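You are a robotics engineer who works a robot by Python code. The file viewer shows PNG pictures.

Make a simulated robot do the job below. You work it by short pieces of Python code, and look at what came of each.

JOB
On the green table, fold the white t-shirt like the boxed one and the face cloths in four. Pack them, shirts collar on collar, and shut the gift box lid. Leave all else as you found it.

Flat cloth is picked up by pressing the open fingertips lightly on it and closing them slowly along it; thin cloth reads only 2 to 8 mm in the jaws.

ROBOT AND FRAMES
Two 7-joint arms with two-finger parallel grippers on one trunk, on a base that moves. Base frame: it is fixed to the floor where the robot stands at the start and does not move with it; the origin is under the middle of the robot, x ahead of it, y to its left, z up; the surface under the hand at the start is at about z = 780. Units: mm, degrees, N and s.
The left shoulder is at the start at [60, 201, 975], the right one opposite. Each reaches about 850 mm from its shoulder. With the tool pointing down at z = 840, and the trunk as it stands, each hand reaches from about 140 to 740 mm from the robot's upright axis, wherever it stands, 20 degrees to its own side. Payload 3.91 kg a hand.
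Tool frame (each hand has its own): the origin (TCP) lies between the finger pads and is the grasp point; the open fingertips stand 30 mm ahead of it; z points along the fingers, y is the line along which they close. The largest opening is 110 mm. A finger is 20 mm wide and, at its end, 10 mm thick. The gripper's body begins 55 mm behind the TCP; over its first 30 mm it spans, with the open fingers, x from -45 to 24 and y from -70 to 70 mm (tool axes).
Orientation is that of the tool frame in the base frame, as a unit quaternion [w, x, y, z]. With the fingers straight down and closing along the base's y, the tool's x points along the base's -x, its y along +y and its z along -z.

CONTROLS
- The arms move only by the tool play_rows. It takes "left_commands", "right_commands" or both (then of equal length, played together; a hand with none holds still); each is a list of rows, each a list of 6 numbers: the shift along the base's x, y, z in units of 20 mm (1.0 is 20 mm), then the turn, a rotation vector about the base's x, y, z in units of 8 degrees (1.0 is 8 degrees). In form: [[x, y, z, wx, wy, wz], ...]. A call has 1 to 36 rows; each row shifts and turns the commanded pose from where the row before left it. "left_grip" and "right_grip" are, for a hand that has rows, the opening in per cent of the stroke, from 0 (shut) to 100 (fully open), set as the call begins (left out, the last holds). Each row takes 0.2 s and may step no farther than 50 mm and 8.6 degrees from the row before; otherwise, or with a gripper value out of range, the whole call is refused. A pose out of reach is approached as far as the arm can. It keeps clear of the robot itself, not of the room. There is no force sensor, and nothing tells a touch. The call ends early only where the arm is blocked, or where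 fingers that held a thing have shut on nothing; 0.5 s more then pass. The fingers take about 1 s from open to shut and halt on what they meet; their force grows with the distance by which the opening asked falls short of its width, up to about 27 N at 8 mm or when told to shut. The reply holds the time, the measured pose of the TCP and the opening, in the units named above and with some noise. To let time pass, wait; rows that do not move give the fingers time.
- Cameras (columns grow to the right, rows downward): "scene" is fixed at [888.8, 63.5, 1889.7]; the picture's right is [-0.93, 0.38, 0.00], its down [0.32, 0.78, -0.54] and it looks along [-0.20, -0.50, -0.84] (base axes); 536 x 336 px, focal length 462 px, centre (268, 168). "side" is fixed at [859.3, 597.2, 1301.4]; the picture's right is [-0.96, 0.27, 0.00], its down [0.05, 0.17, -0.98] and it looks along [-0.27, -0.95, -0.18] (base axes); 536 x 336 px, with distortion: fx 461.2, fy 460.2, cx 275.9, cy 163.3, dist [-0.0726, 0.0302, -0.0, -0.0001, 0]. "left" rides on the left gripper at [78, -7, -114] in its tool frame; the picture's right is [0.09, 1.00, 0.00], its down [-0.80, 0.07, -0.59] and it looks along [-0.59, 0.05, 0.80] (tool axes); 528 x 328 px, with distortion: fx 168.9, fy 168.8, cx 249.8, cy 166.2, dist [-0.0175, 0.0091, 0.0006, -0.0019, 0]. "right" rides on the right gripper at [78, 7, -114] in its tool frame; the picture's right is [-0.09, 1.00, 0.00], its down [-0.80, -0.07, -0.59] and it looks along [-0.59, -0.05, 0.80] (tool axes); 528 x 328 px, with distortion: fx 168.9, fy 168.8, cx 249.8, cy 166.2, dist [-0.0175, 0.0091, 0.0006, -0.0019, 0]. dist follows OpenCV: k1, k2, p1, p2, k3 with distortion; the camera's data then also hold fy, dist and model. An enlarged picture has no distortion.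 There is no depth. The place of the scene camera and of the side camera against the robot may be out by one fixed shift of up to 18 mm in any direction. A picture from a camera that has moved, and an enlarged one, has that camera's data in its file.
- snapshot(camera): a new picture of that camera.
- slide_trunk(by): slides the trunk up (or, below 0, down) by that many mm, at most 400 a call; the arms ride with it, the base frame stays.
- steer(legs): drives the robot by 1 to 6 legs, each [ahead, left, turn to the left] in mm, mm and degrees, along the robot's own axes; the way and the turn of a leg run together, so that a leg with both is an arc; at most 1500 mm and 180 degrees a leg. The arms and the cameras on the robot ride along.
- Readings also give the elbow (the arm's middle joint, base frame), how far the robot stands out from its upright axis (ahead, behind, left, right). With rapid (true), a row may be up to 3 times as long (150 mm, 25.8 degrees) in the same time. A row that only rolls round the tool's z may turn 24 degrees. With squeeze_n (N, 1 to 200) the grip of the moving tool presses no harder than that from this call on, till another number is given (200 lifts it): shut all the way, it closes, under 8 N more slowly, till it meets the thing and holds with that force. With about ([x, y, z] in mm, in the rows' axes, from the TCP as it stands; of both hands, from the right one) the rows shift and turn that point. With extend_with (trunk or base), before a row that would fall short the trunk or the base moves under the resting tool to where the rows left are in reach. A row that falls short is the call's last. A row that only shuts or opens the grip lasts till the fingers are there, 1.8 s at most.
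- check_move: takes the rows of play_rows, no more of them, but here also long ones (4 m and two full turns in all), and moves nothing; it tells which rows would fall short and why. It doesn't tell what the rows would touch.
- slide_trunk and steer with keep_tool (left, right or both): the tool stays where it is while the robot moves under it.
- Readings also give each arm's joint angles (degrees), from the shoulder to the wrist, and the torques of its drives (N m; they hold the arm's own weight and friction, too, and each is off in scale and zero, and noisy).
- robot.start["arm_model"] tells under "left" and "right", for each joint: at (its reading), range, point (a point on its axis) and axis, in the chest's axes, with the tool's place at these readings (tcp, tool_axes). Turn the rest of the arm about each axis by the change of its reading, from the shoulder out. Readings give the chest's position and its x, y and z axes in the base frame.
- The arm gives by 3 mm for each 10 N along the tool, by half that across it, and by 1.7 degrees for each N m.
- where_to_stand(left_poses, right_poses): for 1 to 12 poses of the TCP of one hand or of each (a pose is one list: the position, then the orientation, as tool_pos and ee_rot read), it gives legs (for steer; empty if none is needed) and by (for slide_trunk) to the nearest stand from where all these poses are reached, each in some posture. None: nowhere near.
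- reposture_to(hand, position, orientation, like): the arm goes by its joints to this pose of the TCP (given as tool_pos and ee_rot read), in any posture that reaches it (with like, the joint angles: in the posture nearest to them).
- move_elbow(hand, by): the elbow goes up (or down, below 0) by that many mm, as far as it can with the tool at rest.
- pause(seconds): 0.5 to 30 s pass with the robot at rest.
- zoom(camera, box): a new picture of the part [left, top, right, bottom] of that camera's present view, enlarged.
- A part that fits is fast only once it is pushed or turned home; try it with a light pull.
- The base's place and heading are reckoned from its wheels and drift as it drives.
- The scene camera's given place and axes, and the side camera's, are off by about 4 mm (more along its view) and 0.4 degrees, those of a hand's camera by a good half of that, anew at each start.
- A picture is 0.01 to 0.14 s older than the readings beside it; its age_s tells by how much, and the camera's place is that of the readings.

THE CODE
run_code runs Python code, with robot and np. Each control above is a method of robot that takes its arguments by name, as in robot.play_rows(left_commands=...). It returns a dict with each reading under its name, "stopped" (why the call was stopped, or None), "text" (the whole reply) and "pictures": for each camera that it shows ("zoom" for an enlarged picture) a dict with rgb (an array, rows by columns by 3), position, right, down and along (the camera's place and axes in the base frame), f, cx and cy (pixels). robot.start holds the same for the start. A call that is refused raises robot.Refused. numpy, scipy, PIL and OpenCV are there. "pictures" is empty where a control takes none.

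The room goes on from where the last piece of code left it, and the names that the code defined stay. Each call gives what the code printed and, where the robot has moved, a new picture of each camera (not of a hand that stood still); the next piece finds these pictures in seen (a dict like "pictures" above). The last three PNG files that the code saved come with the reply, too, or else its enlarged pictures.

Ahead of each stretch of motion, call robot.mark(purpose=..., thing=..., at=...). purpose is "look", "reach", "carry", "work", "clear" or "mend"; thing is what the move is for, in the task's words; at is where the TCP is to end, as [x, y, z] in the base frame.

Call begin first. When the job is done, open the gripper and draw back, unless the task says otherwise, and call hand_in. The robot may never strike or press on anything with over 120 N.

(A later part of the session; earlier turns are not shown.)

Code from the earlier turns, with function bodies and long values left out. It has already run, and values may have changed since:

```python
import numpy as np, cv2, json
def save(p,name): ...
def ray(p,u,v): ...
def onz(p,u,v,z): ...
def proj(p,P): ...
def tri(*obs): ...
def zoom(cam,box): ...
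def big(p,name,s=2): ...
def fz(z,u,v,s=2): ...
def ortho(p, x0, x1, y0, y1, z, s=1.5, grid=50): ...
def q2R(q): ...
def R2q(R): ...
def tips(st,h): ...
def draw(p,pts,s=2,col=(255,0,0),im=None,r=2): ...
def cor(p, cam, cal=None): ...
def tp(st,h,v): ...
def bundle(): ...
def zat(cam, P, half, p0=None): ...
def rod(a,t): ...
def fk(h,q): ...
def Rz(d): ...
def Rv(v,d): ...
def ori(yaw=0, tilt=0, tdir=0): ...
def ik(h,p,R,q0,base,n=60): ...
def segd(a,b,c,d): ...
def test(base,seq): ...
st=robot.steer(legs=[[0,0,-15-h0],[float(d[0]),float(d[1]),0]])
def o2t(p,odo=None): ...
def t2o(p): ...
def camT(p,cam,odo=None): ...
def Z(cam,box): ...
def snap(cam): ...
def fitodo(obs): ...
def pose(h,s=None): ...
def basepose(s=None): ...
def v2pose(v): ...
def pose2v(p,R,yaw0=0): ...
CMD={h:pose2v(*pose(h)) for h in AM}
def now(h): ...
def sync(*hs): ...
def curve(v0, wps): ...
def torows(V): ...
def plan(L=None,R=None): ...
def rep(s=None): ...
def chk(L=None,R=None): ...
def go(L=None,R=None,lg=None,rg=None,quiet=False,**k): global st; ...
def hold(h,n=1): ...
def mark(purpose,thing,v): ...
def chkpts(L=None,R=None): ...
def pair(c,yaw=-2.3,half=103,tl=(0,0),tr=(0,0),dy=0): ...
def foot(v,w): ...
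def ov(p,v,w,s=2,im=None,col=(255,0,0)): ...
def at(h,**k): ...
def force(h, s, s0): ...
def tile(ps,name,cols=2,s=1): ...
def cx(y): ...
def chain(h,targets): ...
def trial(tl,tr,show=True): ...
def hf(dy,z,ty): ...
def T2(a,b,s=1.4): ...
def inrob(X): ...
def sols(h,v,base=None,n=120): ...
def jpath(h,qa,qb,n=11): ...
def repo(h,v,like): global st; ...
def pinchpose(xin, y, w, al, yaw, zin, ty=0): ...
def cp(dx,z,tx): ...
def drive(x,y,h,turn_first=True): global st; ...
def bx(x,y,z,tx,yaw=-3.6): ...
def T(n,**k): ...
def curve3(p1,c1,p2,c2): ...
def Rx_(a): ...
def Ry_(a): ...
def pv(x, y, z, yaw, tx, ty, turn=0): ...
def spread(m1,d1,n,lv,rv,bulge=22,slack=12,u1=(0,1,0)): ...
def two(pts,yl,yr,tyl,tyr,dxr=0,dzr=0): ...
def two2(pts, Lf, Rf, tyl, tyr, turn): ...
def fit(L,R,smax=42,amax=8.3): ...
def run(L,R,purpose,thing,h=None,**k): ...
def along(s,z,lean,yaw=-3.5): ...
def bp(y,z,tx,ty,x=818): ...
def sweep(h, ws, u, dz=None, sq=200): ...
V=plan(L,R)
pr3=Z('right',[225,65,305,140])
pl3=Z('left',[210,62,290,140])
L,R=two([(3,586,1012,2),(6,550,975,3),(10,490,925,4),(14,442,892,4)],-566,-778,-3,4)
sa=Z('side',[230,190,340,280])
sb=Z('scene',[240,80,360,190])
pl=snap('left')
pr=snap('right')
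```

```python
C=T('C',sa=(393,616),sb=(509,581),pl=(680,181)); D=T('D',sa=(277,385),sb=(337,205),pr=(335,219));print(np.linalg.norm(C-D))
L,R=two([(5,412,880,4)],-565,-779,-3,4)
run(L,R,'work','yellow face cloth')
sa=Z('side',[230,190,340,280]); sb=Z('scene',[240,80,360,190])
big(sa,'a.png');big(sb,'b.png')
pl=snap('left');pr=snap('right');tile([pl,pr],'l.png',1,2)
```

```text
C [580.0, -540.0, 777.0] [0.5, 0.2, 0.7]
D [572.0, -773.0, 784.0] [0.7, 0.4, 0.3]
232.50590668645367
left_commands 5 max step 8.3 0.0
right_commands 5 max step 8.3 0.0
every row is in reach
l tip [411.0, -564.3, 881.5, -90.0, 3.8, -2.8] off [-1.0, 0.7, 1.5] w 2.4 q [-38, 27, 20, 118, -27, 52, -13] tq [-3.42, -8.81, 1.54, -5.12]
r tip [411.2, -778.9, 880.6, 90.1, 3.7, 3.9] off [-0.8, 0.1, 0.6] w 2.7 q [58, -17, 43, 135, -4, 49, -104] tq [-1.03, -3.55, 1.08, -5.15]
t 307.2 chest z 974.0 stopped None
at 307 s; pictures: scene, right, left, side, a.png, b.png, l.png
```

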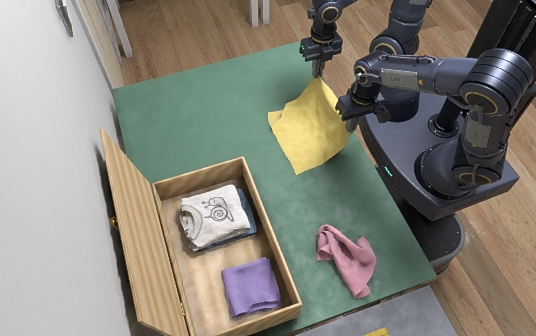

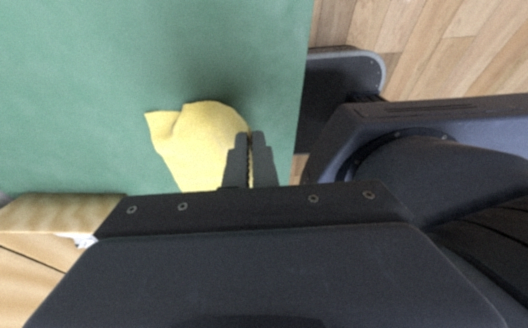

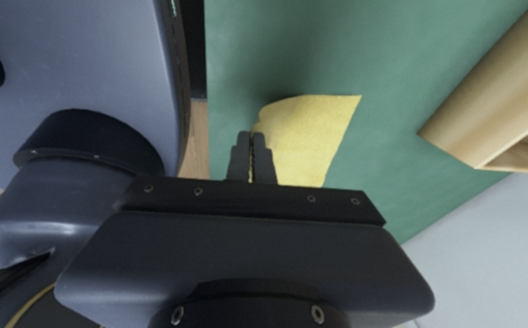

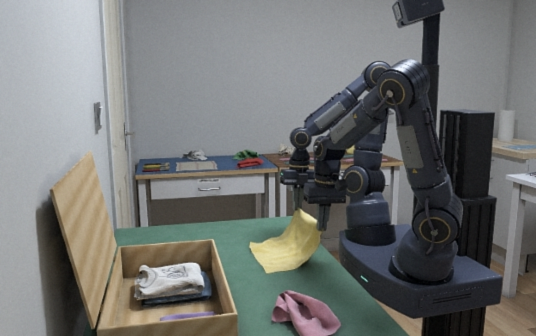

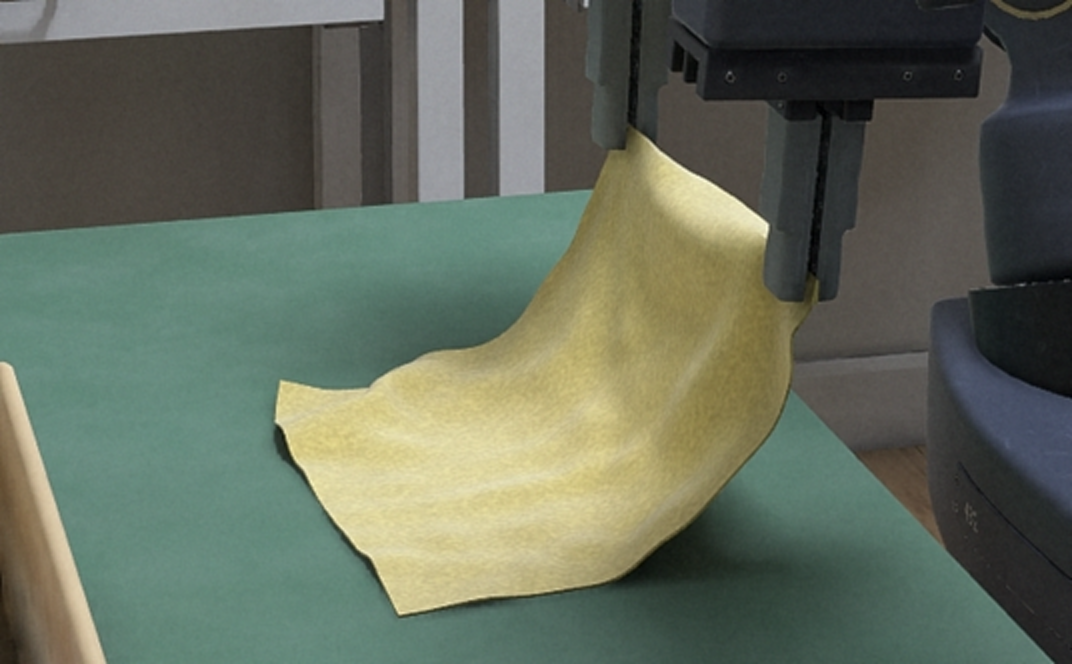

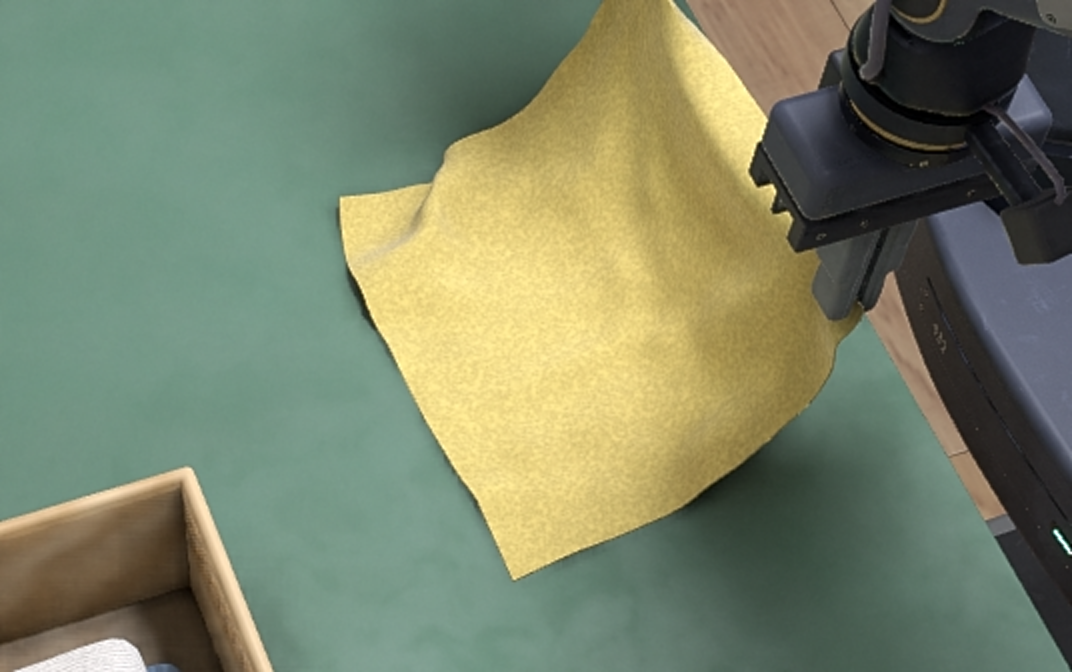

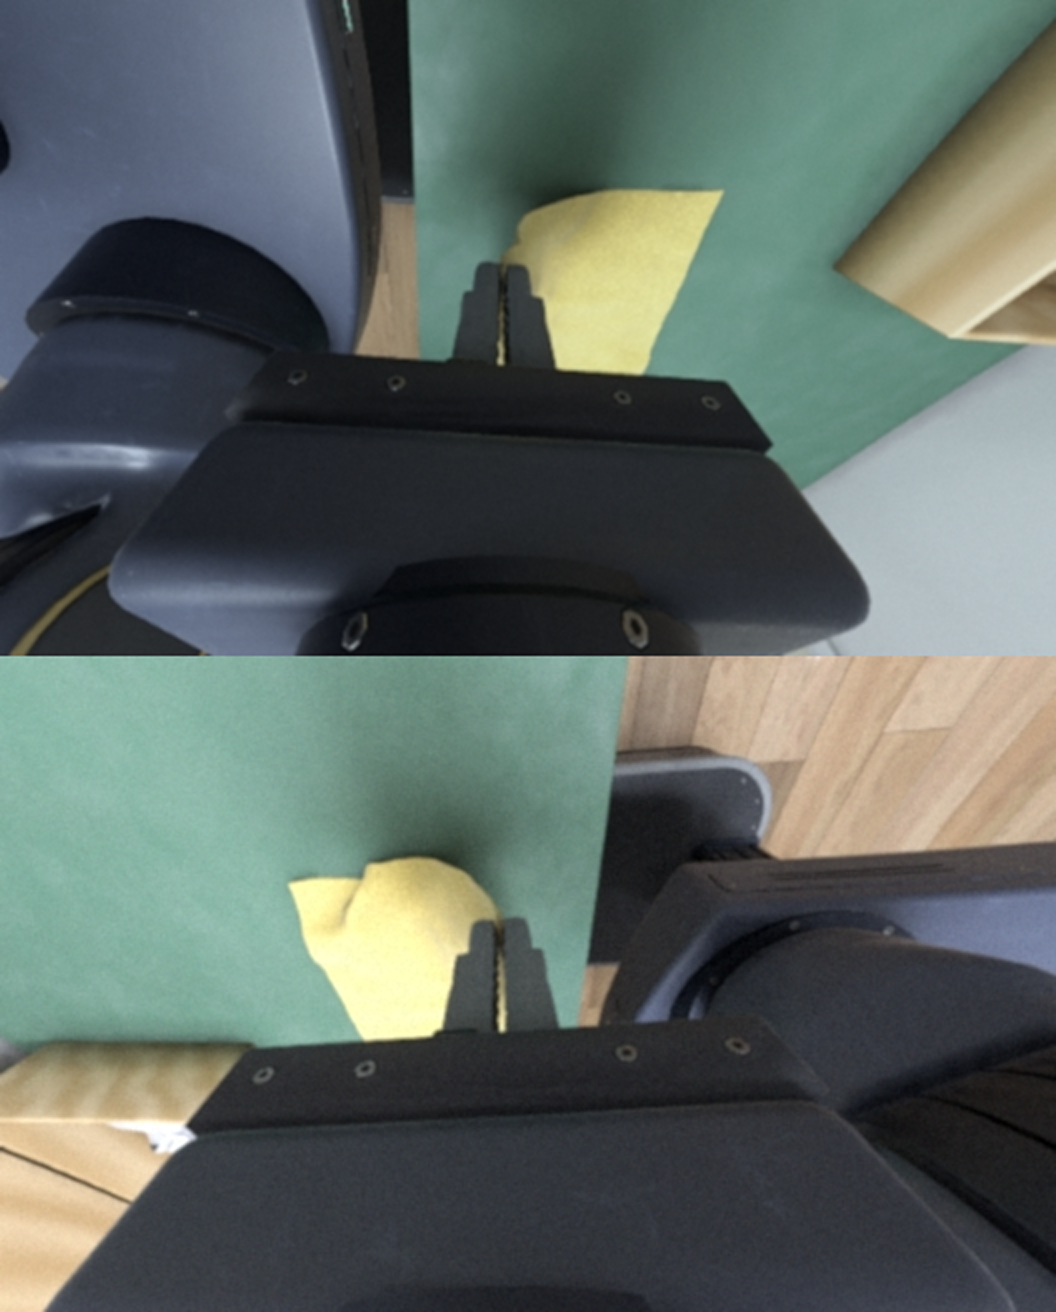

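```python
C=T('C',sa=(399,615),sb=(513,579),pl=(723,191)); D=T('D',sa=(280,380),sb=(340,197),pr=(289,228))
L,R=two2([(5,-85,876,-8,.5),(9,-32,842,-20,.9),(13,0,797,-28,1)],(553,-556),(551,-769),-3,4,-.5)
run(L,R,'work','yellow face cloth')
sa=Z('side',[235,215,325,280]); big(sa,'a.png')
pl2=Z('left',[150,75,330,185]);pr2=Z('right',[180,75,360,185]);tile([pl2,pr2],'l.png',1,2)
```

```text
C [578.0, -540.0, 777.0] [0.5, 0.1, 0.4]
D [570.0, -775.0, 786.0] [0.8, 0.7, 0.5]
left_commands 13 max step 19.1 3.2
right_commands 13 max step 18.9 3.2
every row is in reach
l tip [552.5, -555.6, 798.0, -89.7, -28.1, -2.8] off [-0.5, 0.4, 1.0] w 2.4 q [-15, 60, 18, 77, -16, 78, -47] tq [-6.02, -17.91, 3.3, -4.42]
r tip [550.8, -769.1, 796.8, 88.5, -27.9, 4.5] off [-0.2, -0.1, -0.2] w 2.7 q [34, 49, 44, 90, -41, 88, -62] tq [-7.36, -17.3, 4.97, -2.57]
t 310.3 chest z 974.7 stopped None
at 310 s; pictures: scene, right, left, side, a.png, l.png
```

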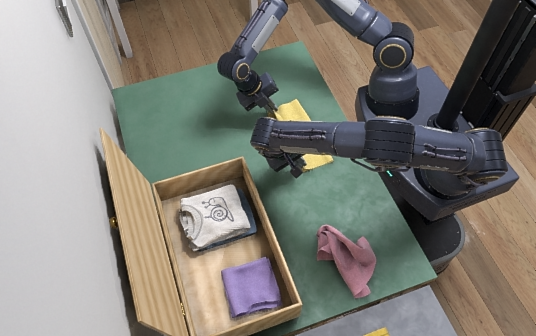

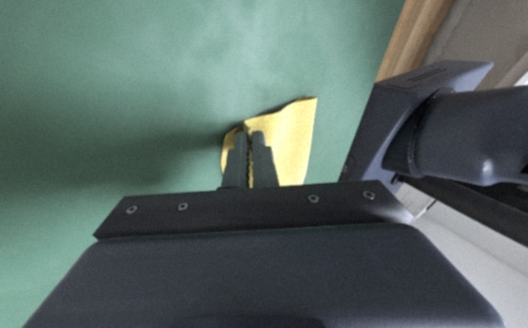

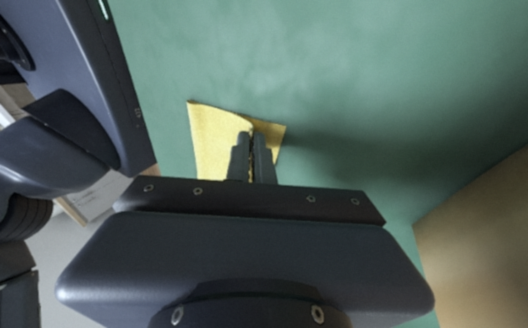

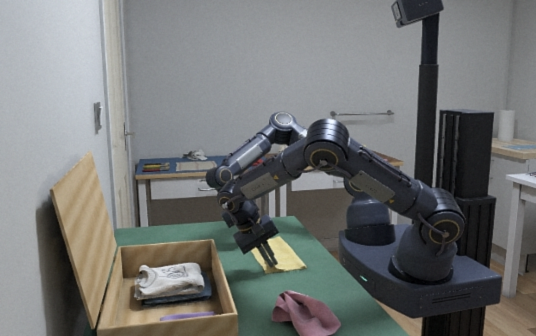

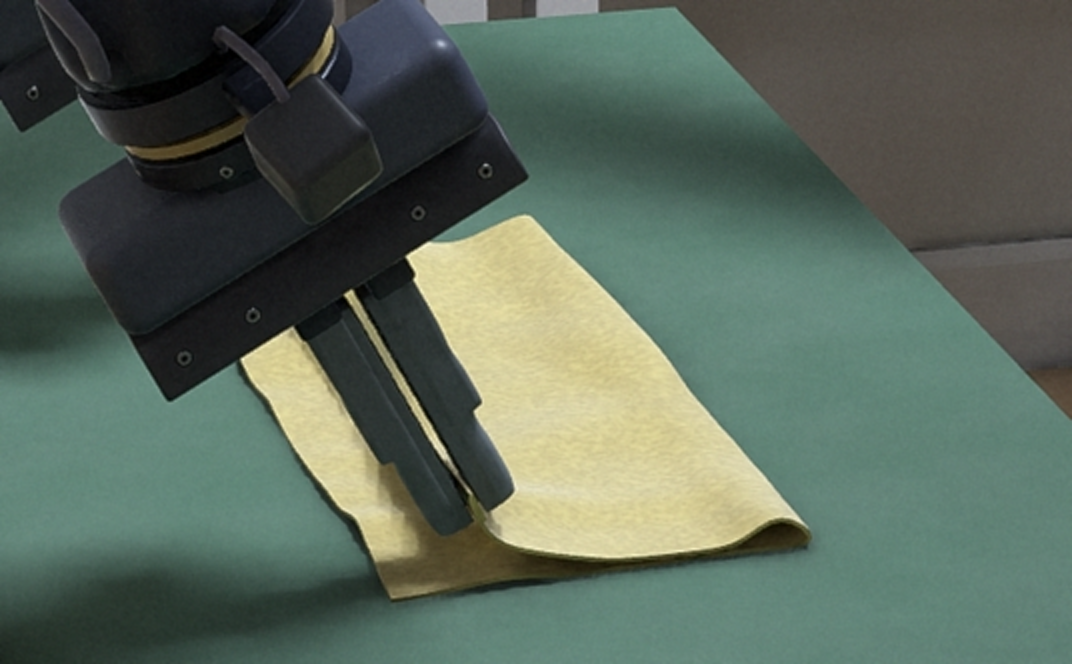

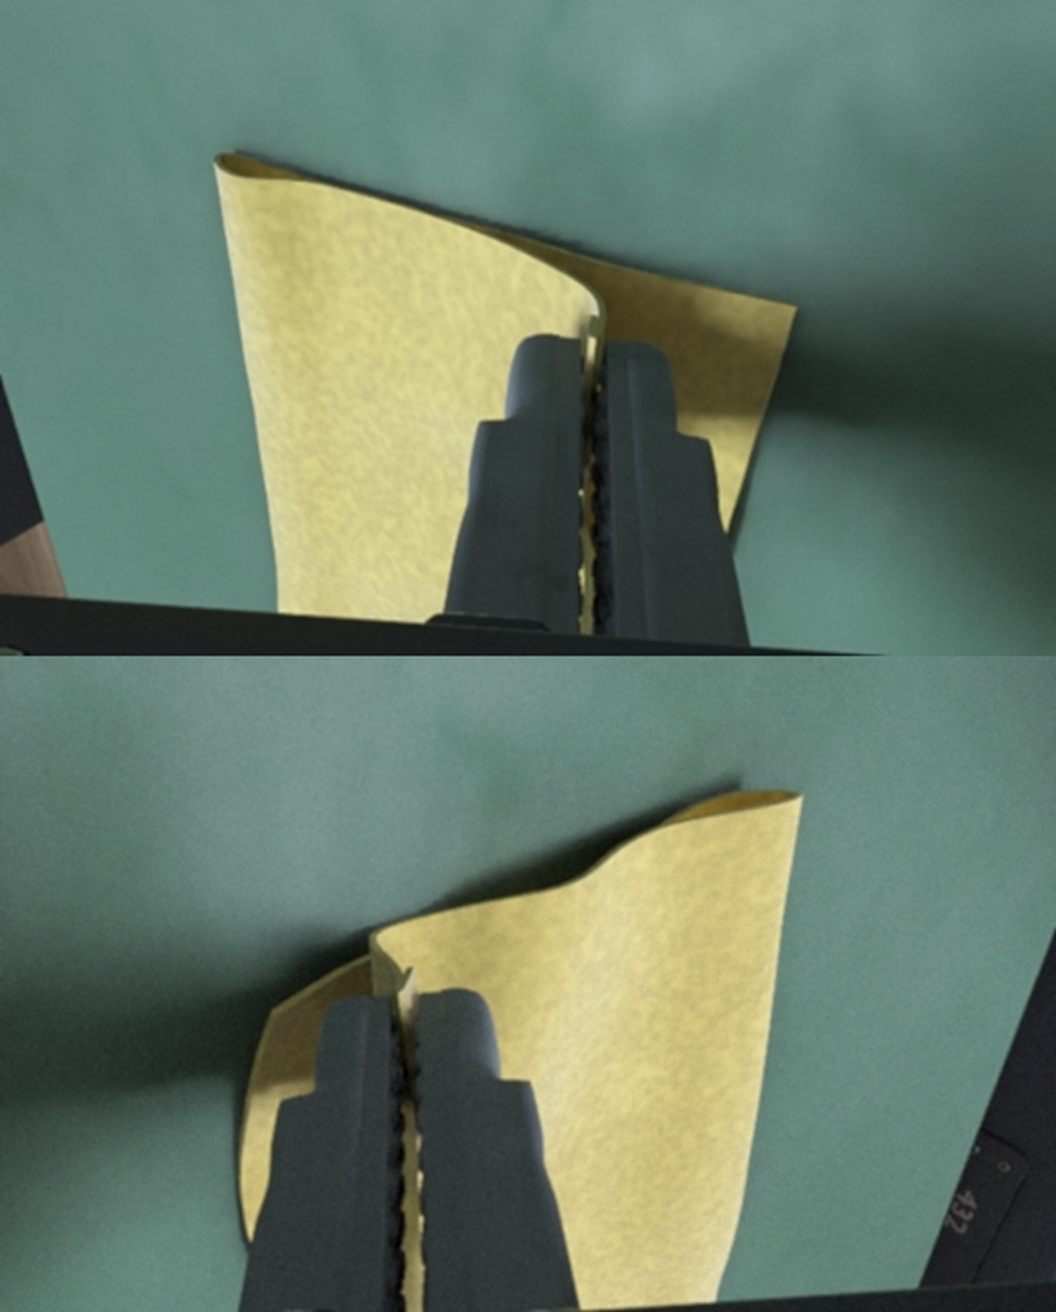

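```python
FL=T('fold L',sa=(811,535),pl2=(216,160));FR=T('fold R',sa=(527,217),pr2=(802,140));C=T('C',sa=(392,600),pl2=(797,307))
print(C[0]-FL[0],576-FR[0])
```

```text
fold L [458.0, -543.0, 780.0] [1.0, 1.0]
fold R [468.0, -786.0, 791.0] [1.0, 1.0]
C [579.0, -540.0, 776.0] [0.3, 0.3]
120.77526244575614 107.95153683301953
at 310 s; pictures: none, as the robot has not moved
```

```python
l1=at('left',dx=1,dz=-2);r1=at('right',dx=0,dz=-2)
mark('clear','yellow face cloth',at('left',dx=40,dz=30))
go([(2,l1)],[(2,r1)],lg=20,rg=20,quiet=True)
L=[(3,pv(570,-556,792,-90,-16,-3)),(6,pv(596,-556,792,-90,-5,-3)),(8,pv(604,-550,815,-86,-2,-3))]
R=[(3,pv(567,-769,794,90,-16,4)),(6,pv(593,-769,795,90,-5,4)),(8,pv(599,-771,817,84,-2,4))]
g2=pv(522,-773,818,0,0,2,-.5)
L+=[(13,pv(600,-470,905,-55,4,-10)),(20,np.array([600,-345,950,-20,10,-20.]))]
R+=[(13,pv(565,-775,845,48,0,3)),(20,g2)]
run(L,R,'reach','yellow face cloth',lg=26,rg=30)
sa=Z('side',[235,215,325,280]); big(sa,'a.png')
pr2=Z('right',[160,50,360,175]);big(pr2,'r.png')
big(ortho(snap('right'),430,610,-820,-510,783,3),'o.png',1)
```

```text
left_commands 22 max step 28.9 7.4
right_commands 22 max step 13.0 8.2
every row is in reach
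l tip [600.0, -344.4, 951.0, -19.7, 10.1, -19.8] off [-0.0, 0.6, 1.0] w 25.5 q [-1, 12, 2, 103, -1, 55, -18] tq [-4.13, -9.96, 2.07, -6.1]
r tip [521.5, -772.5, 818.8, -0.4, 0.2, 1.9] off [-0.5, 0.5, 0.8] w 29.9 q [35, 21, 36, 119, -40, 51, 27] tq [-4.99, -11.95, 2.89, -3.97]
t 316.4 chest z 974.4 stopped None
at 316 s; pictures: scene, right, left, side, a.png, r.png, o.png
```

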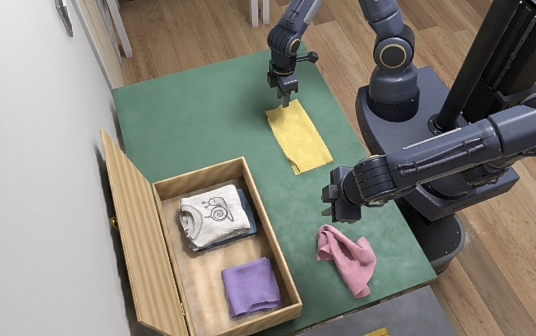

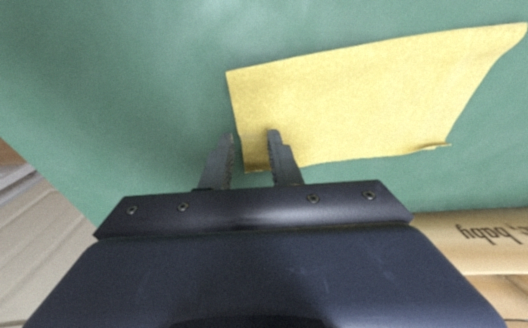

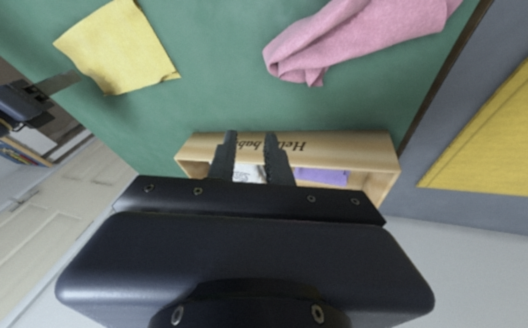

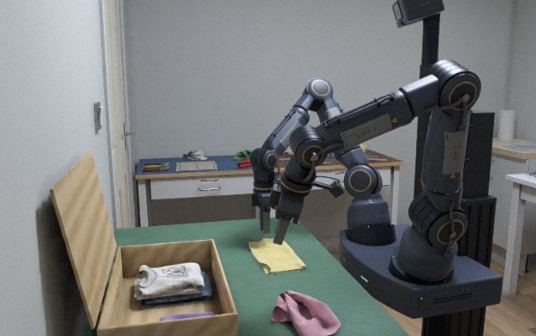

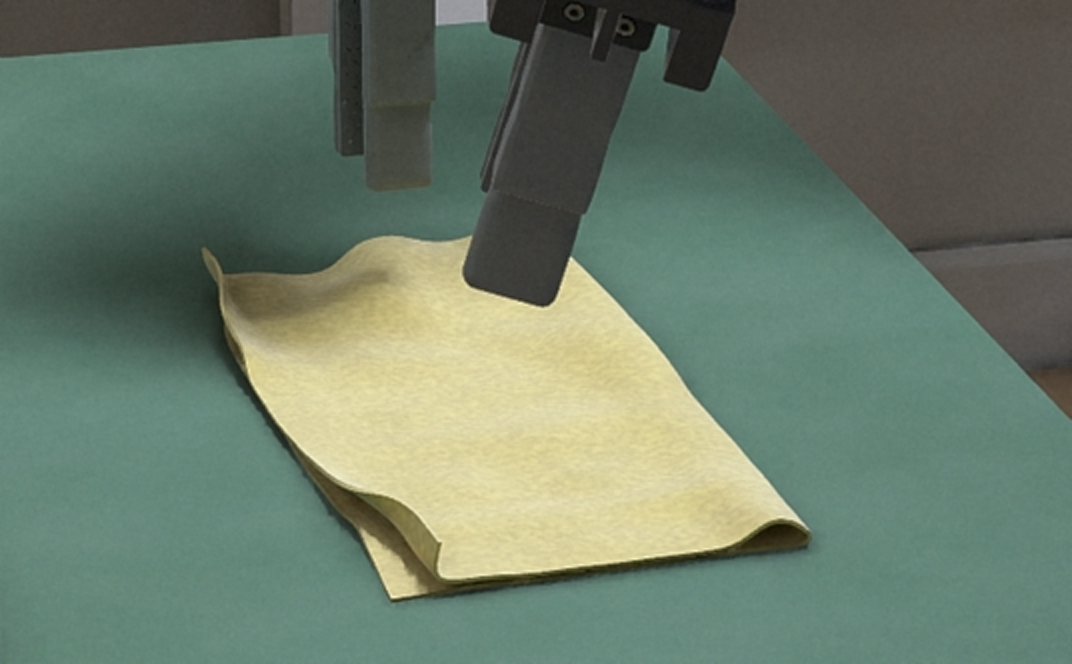

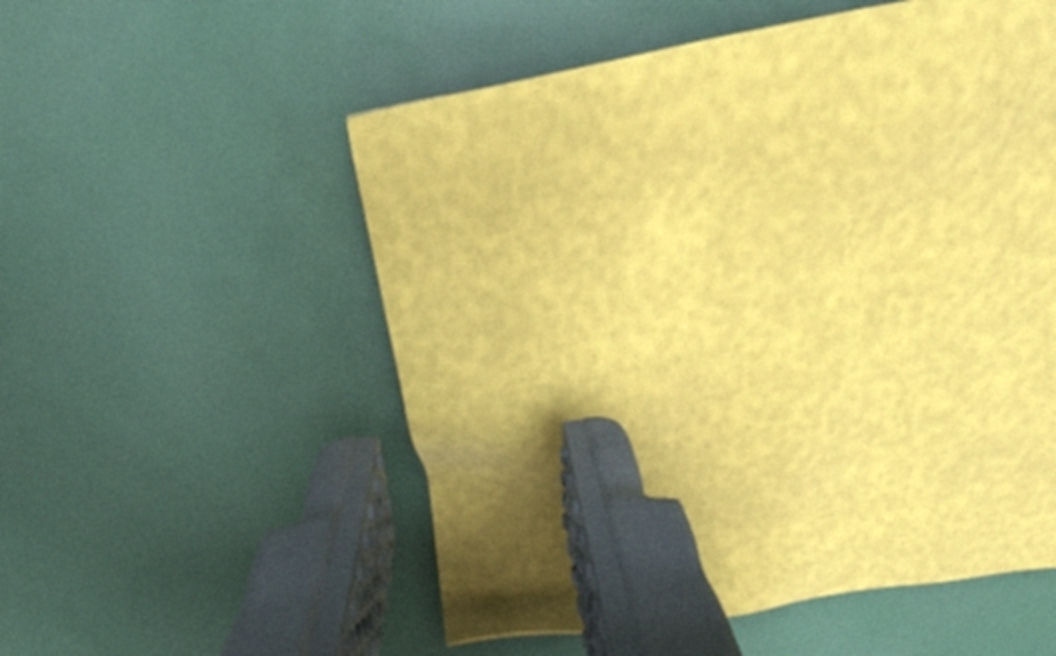

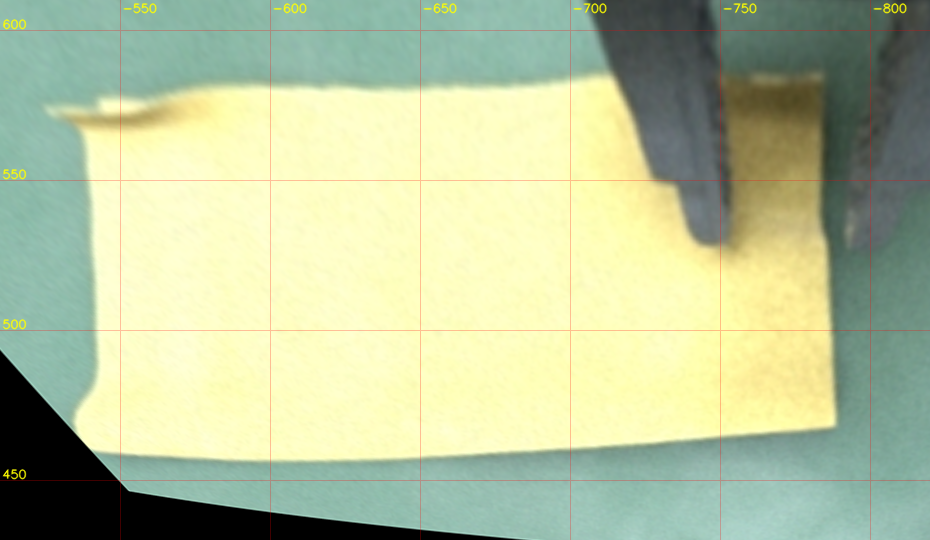

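```python
s0=st
g=pv(523,-773,778.3,0,0,3,2)
mark('reach','yellow face cloth',g)
go(None,[(4,g)],rg=33); print(force('right',st,s0))
pr2=Z('right',[180,75,340,175])
go(None,hold('right',2),rg=0,squeeze_n=7.8)
pr3=Z('right',[170,40,370,165]); tile([pr2,pr3],'r2.png',1,2)
sa=Z('side',[235,215,325,280]); big(sa,'a.png')
pl3=Z('left',[40,0,200,110]); big(pl3,'l.png')
```

```text
l tip [599.4, -344.6, 951.2, -20.0, 10.1, -19.8] off [-0.6, 0.4, 1.2] w 25.5 q [-1, 12, 2, 103, -1, 55, -18] tq [-3.77, -9.48, 2.03, -6.22]
r tip [522.0, -772.2, 780.9, 1.8, -0.1, 2.7] off [-1.0, 0.8, 2.6] w 32.6 q [35, 26, 32, 120, -46, 46, 28] tq [-4.37, -9.9, 2.25, -2.69]
t 317.7 chest z 974.6 stopped None
[-0.2 -1.   7.2]
l tip [599.5, -344.4, 951.1, -19.9, 10.1, -19.8] off [-0.5, 0.6, 1.1] w 25.5 q [-1, 12, 2, 103, -1, 55, -18] tq [-3.84, -9.87, 1.98, -6.05]
r tip [522.9, -771.3, 781.2, 2.1, 0.0, 3.4] off [-0.1, 1.7, 2.9] w 11.9 q [35, 26, 32, 120, -46, 45, 27] tq [-2.4, -10.87, 1.56, -1.82]
t 320.0 chest z 974.4 stopped None
at 320 s; pictures: scene, right, side, r2.png, a.png, l.png
```

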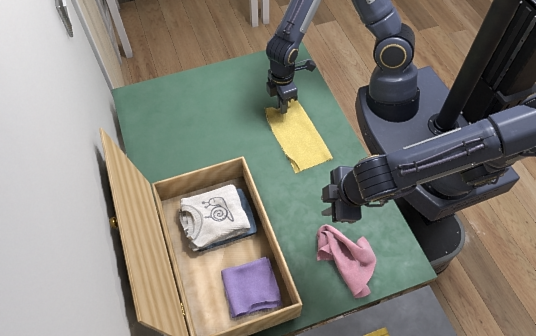

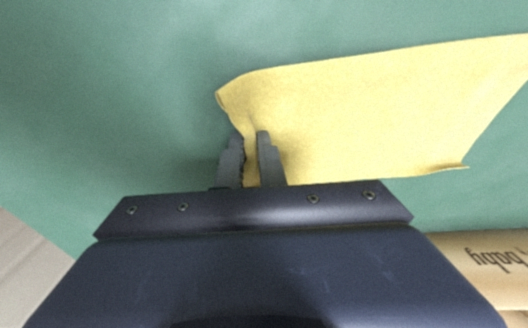

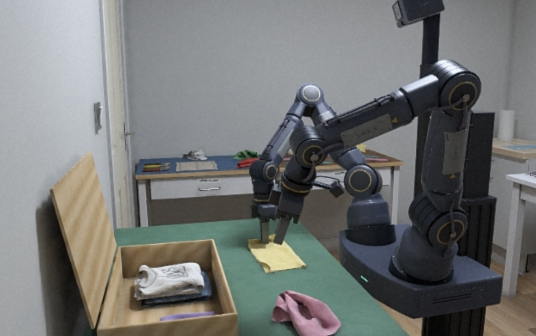

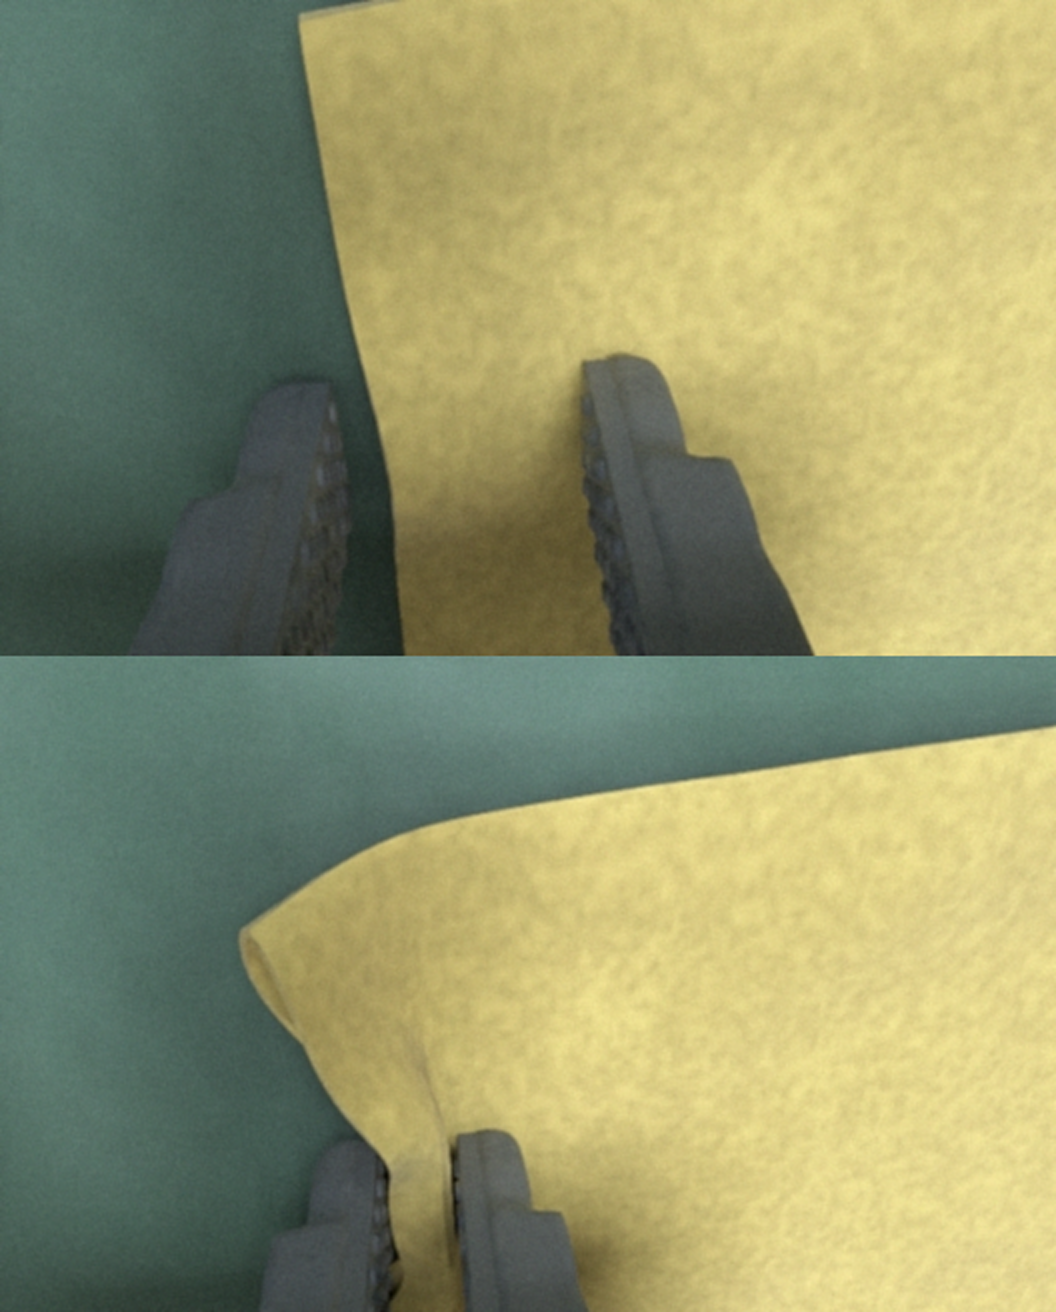

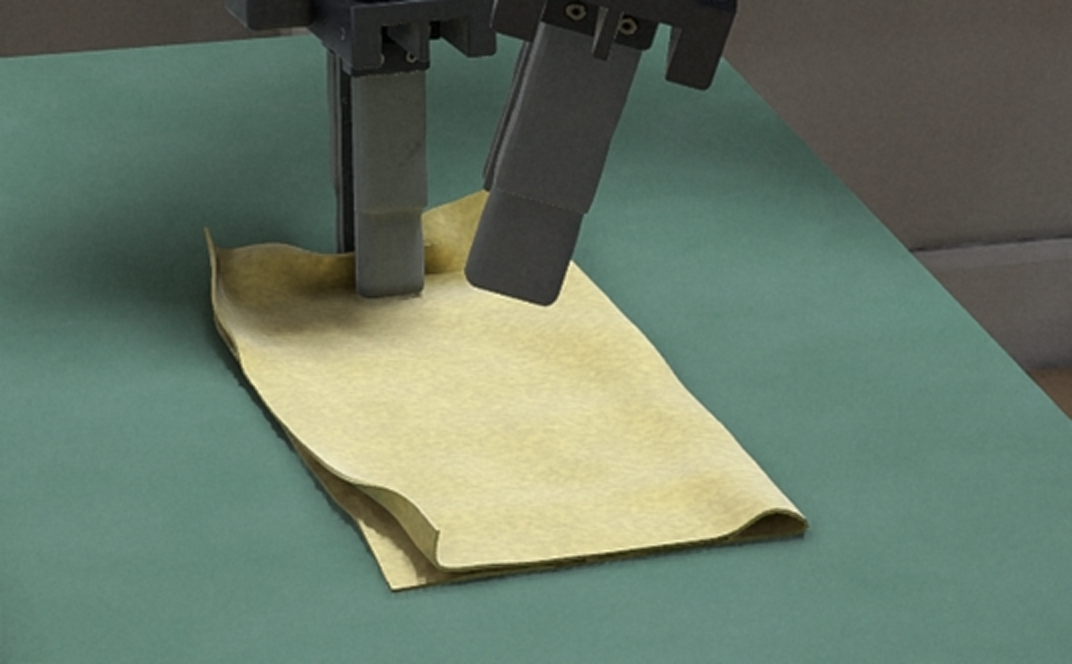

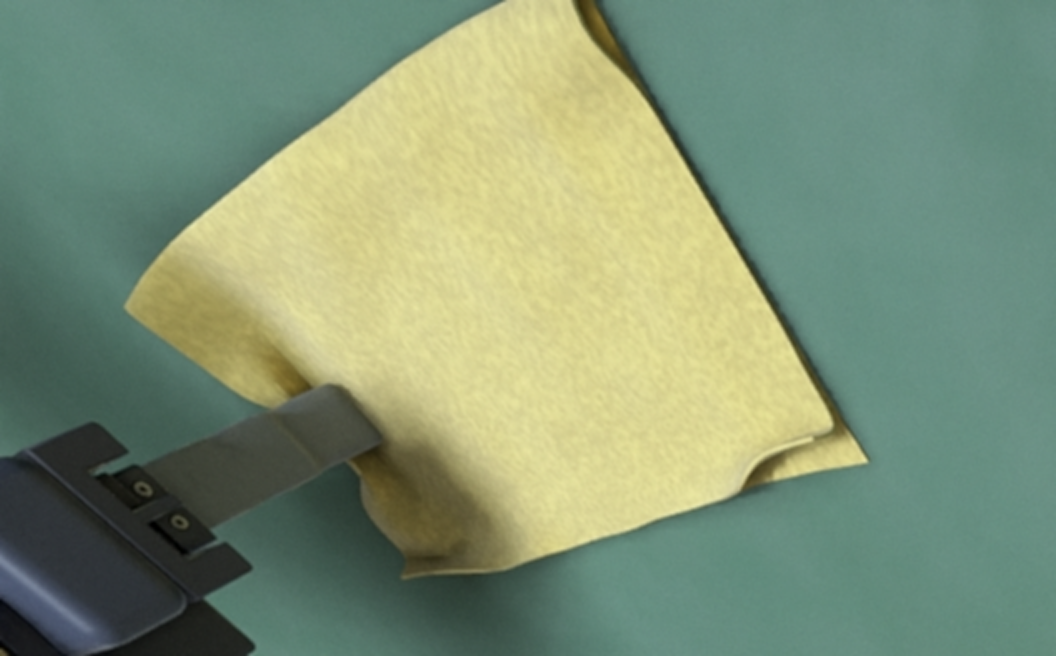

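```python
go(None,hold('right',1),rg=0,squeeze_n=16)
pr3=Z('right',[200,70,320,165]); big(pr3,'r2.png')
sa=Z('side',[235,215,325,280]); big(sa,'a.png')
sb=Z('scene',[255,90,345,180]); big(sb,'b.png')
```

```text
l tip [599.5, -344.5, 951.2, -19.8, 10.1, -19.8] off [-0.5, 0.5, 1.2] w 25.5 q [-1, 12, 2, 103, -1, 55, -18] tq [-3.86, -9.76, 2.11, -6.08]
r tip [523.0, -771.1, 781.2, 2.2, 0.0, 3.1] off [-0.0, 1.9, 2.9] w 10.9 q [35, 26, 32, 120, -46, 45, 27] tq [-2.77, -10.29, 1.81, -2.04]
t 320.7 chest z 974.4 stopped None
at 321 s; pictures: scene, side, r2.png, a.png, b.png
```

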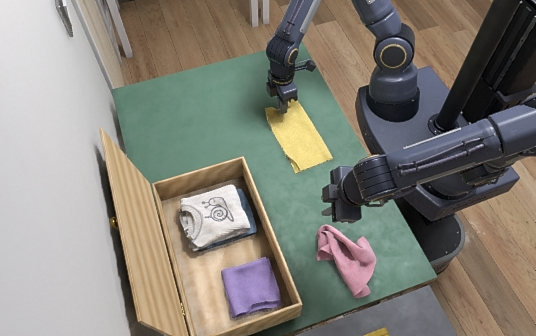

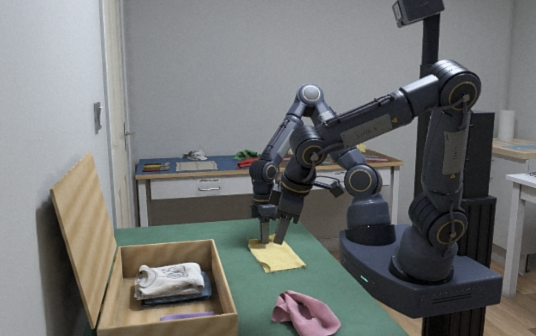

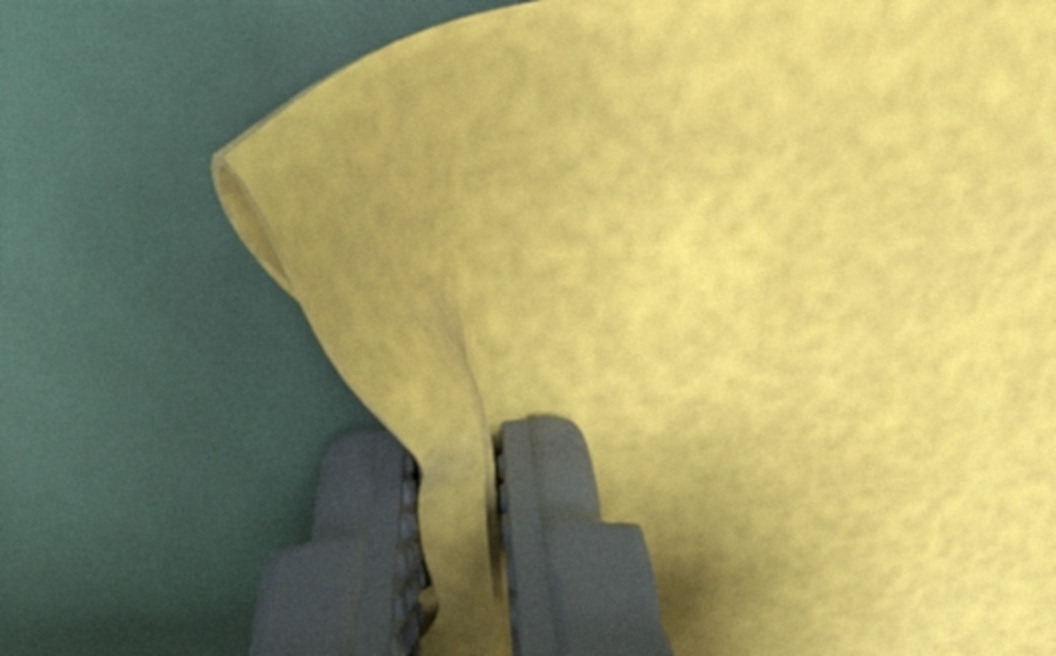

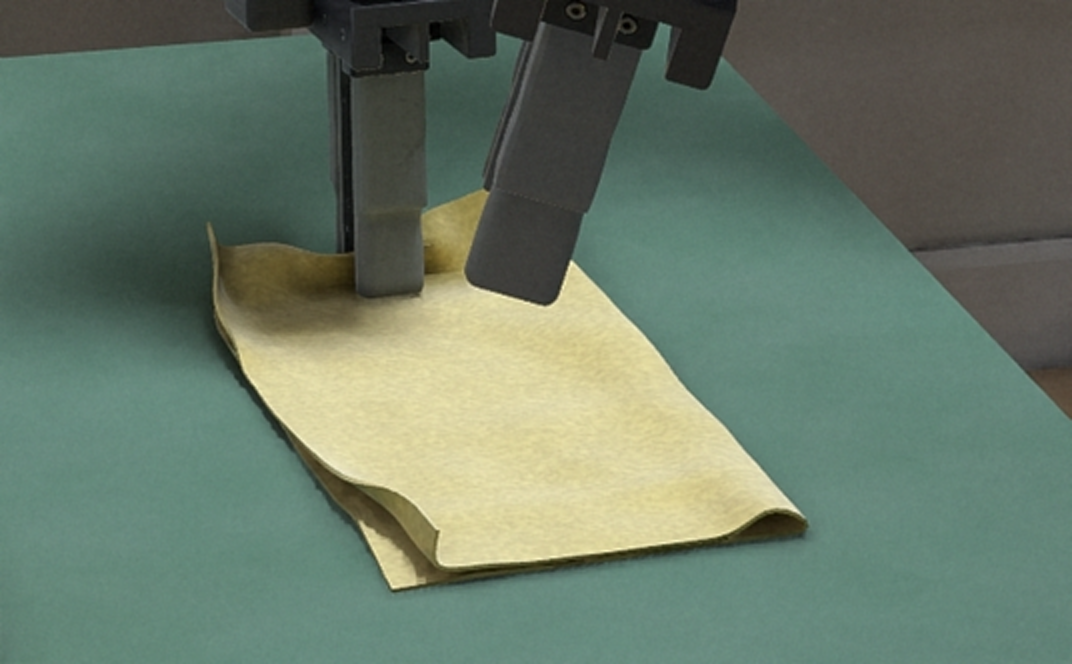

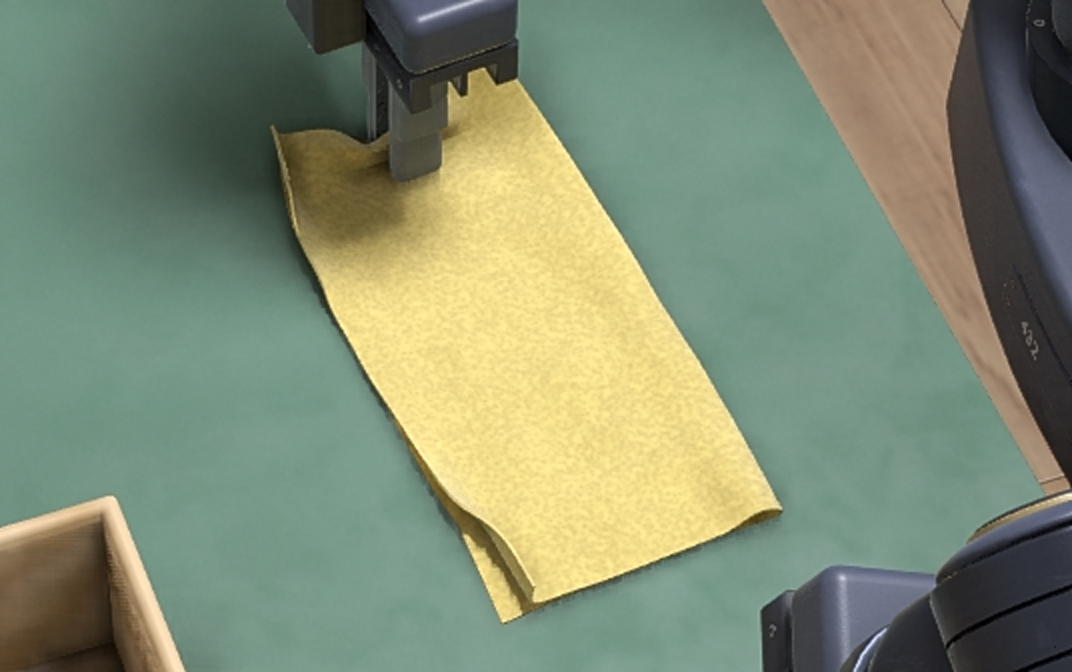

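```python
N=T('near',sb=(781,512),sa=(807,524));F=T('far',sb=(503,622),sa=(392,589))
go(None,hold('right',1),rg=0,squeeze_n=200)
M=(N+F)/2;g0=CMD['right'].copy(); u=(M-g0[:3])[:2];Ln=np.linalg.norm(u);u/=Ln;print(M,Ln)
def along(s,z,lean,yaw=1): return pv(g0[0]+u[0]*s,g0[1]+u[1]*s,z,0,0,lean,yaw)
R=[(2,along(6,800,2)),(5,along(35,842,-5)),(9,along(92,866,-14)),(13,along(150,842,-22)),(17,along(Ln-32,803,-26))]
if now('right') is not None and st['right_opening']<7 if 'right_opening' in st else True:
    run(None,R,'work','yellow face cloth')
pr3=Z('right',[130,30,390,190]); big(pr3,'r2.png')
sa=Z('side',[235,215,325,280]); big(sa,'a.png')
pl3=Z('left',[40,0,200,110]); big(pl3,'l.png')
```

```text
near [458.0, -550.0, 780.0] [0.3, 0.3]
far [577.0, -546.0, 777.0] [0.1, 0.1]
l tip [599.5, -344.5, 951.1, -19.9, 10.1, -19.8] off [-0.5, 0.5, 1.1] w 25.5 q [-1, 12, 2, 103, -1, 55, -18] tq [-3.86, -9.86, 2.08, -6.05]
r tip [523.0, -771.5, 781.3, 2.2, 0.0, 3.3] off [-0.0, 1.5, 3.0] w 9.9 q [35, 26, 32, 120, -46, 45, 27] tq [-1.93, -10.97, 1.85, -1.62]
t 321.1 chest z 974.4 stopped None
[ 517.52062341 -547.70105417  778.49947474] 225.36556649627997
right_commands 17 max step 19.6 2.7
every row is in reach
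l tip [599.6, -344.0, 951.0, -19.9, 10.1, -19.8] off [-0.4, 1.0, 1.0] w 25.5 q [-1, 11, 2, 103, -1, 55, -18] tq [-3.86, -9.77, 2.08, -6.1]
r tip [517.8, -579.8, 803.5, 1.1, 0.7, -26.2] off [-0.5, -0.1, 0.5] w 9.9 q [-16, 52, 30, 105, -56, 80, 79] tq [-5.56, -14.54, 3.54, -3.16]
t 325.6 chest z 974.6 stopped None
at 326 s; pictures: scene, right, side, r2.png, a.png, l.png
```

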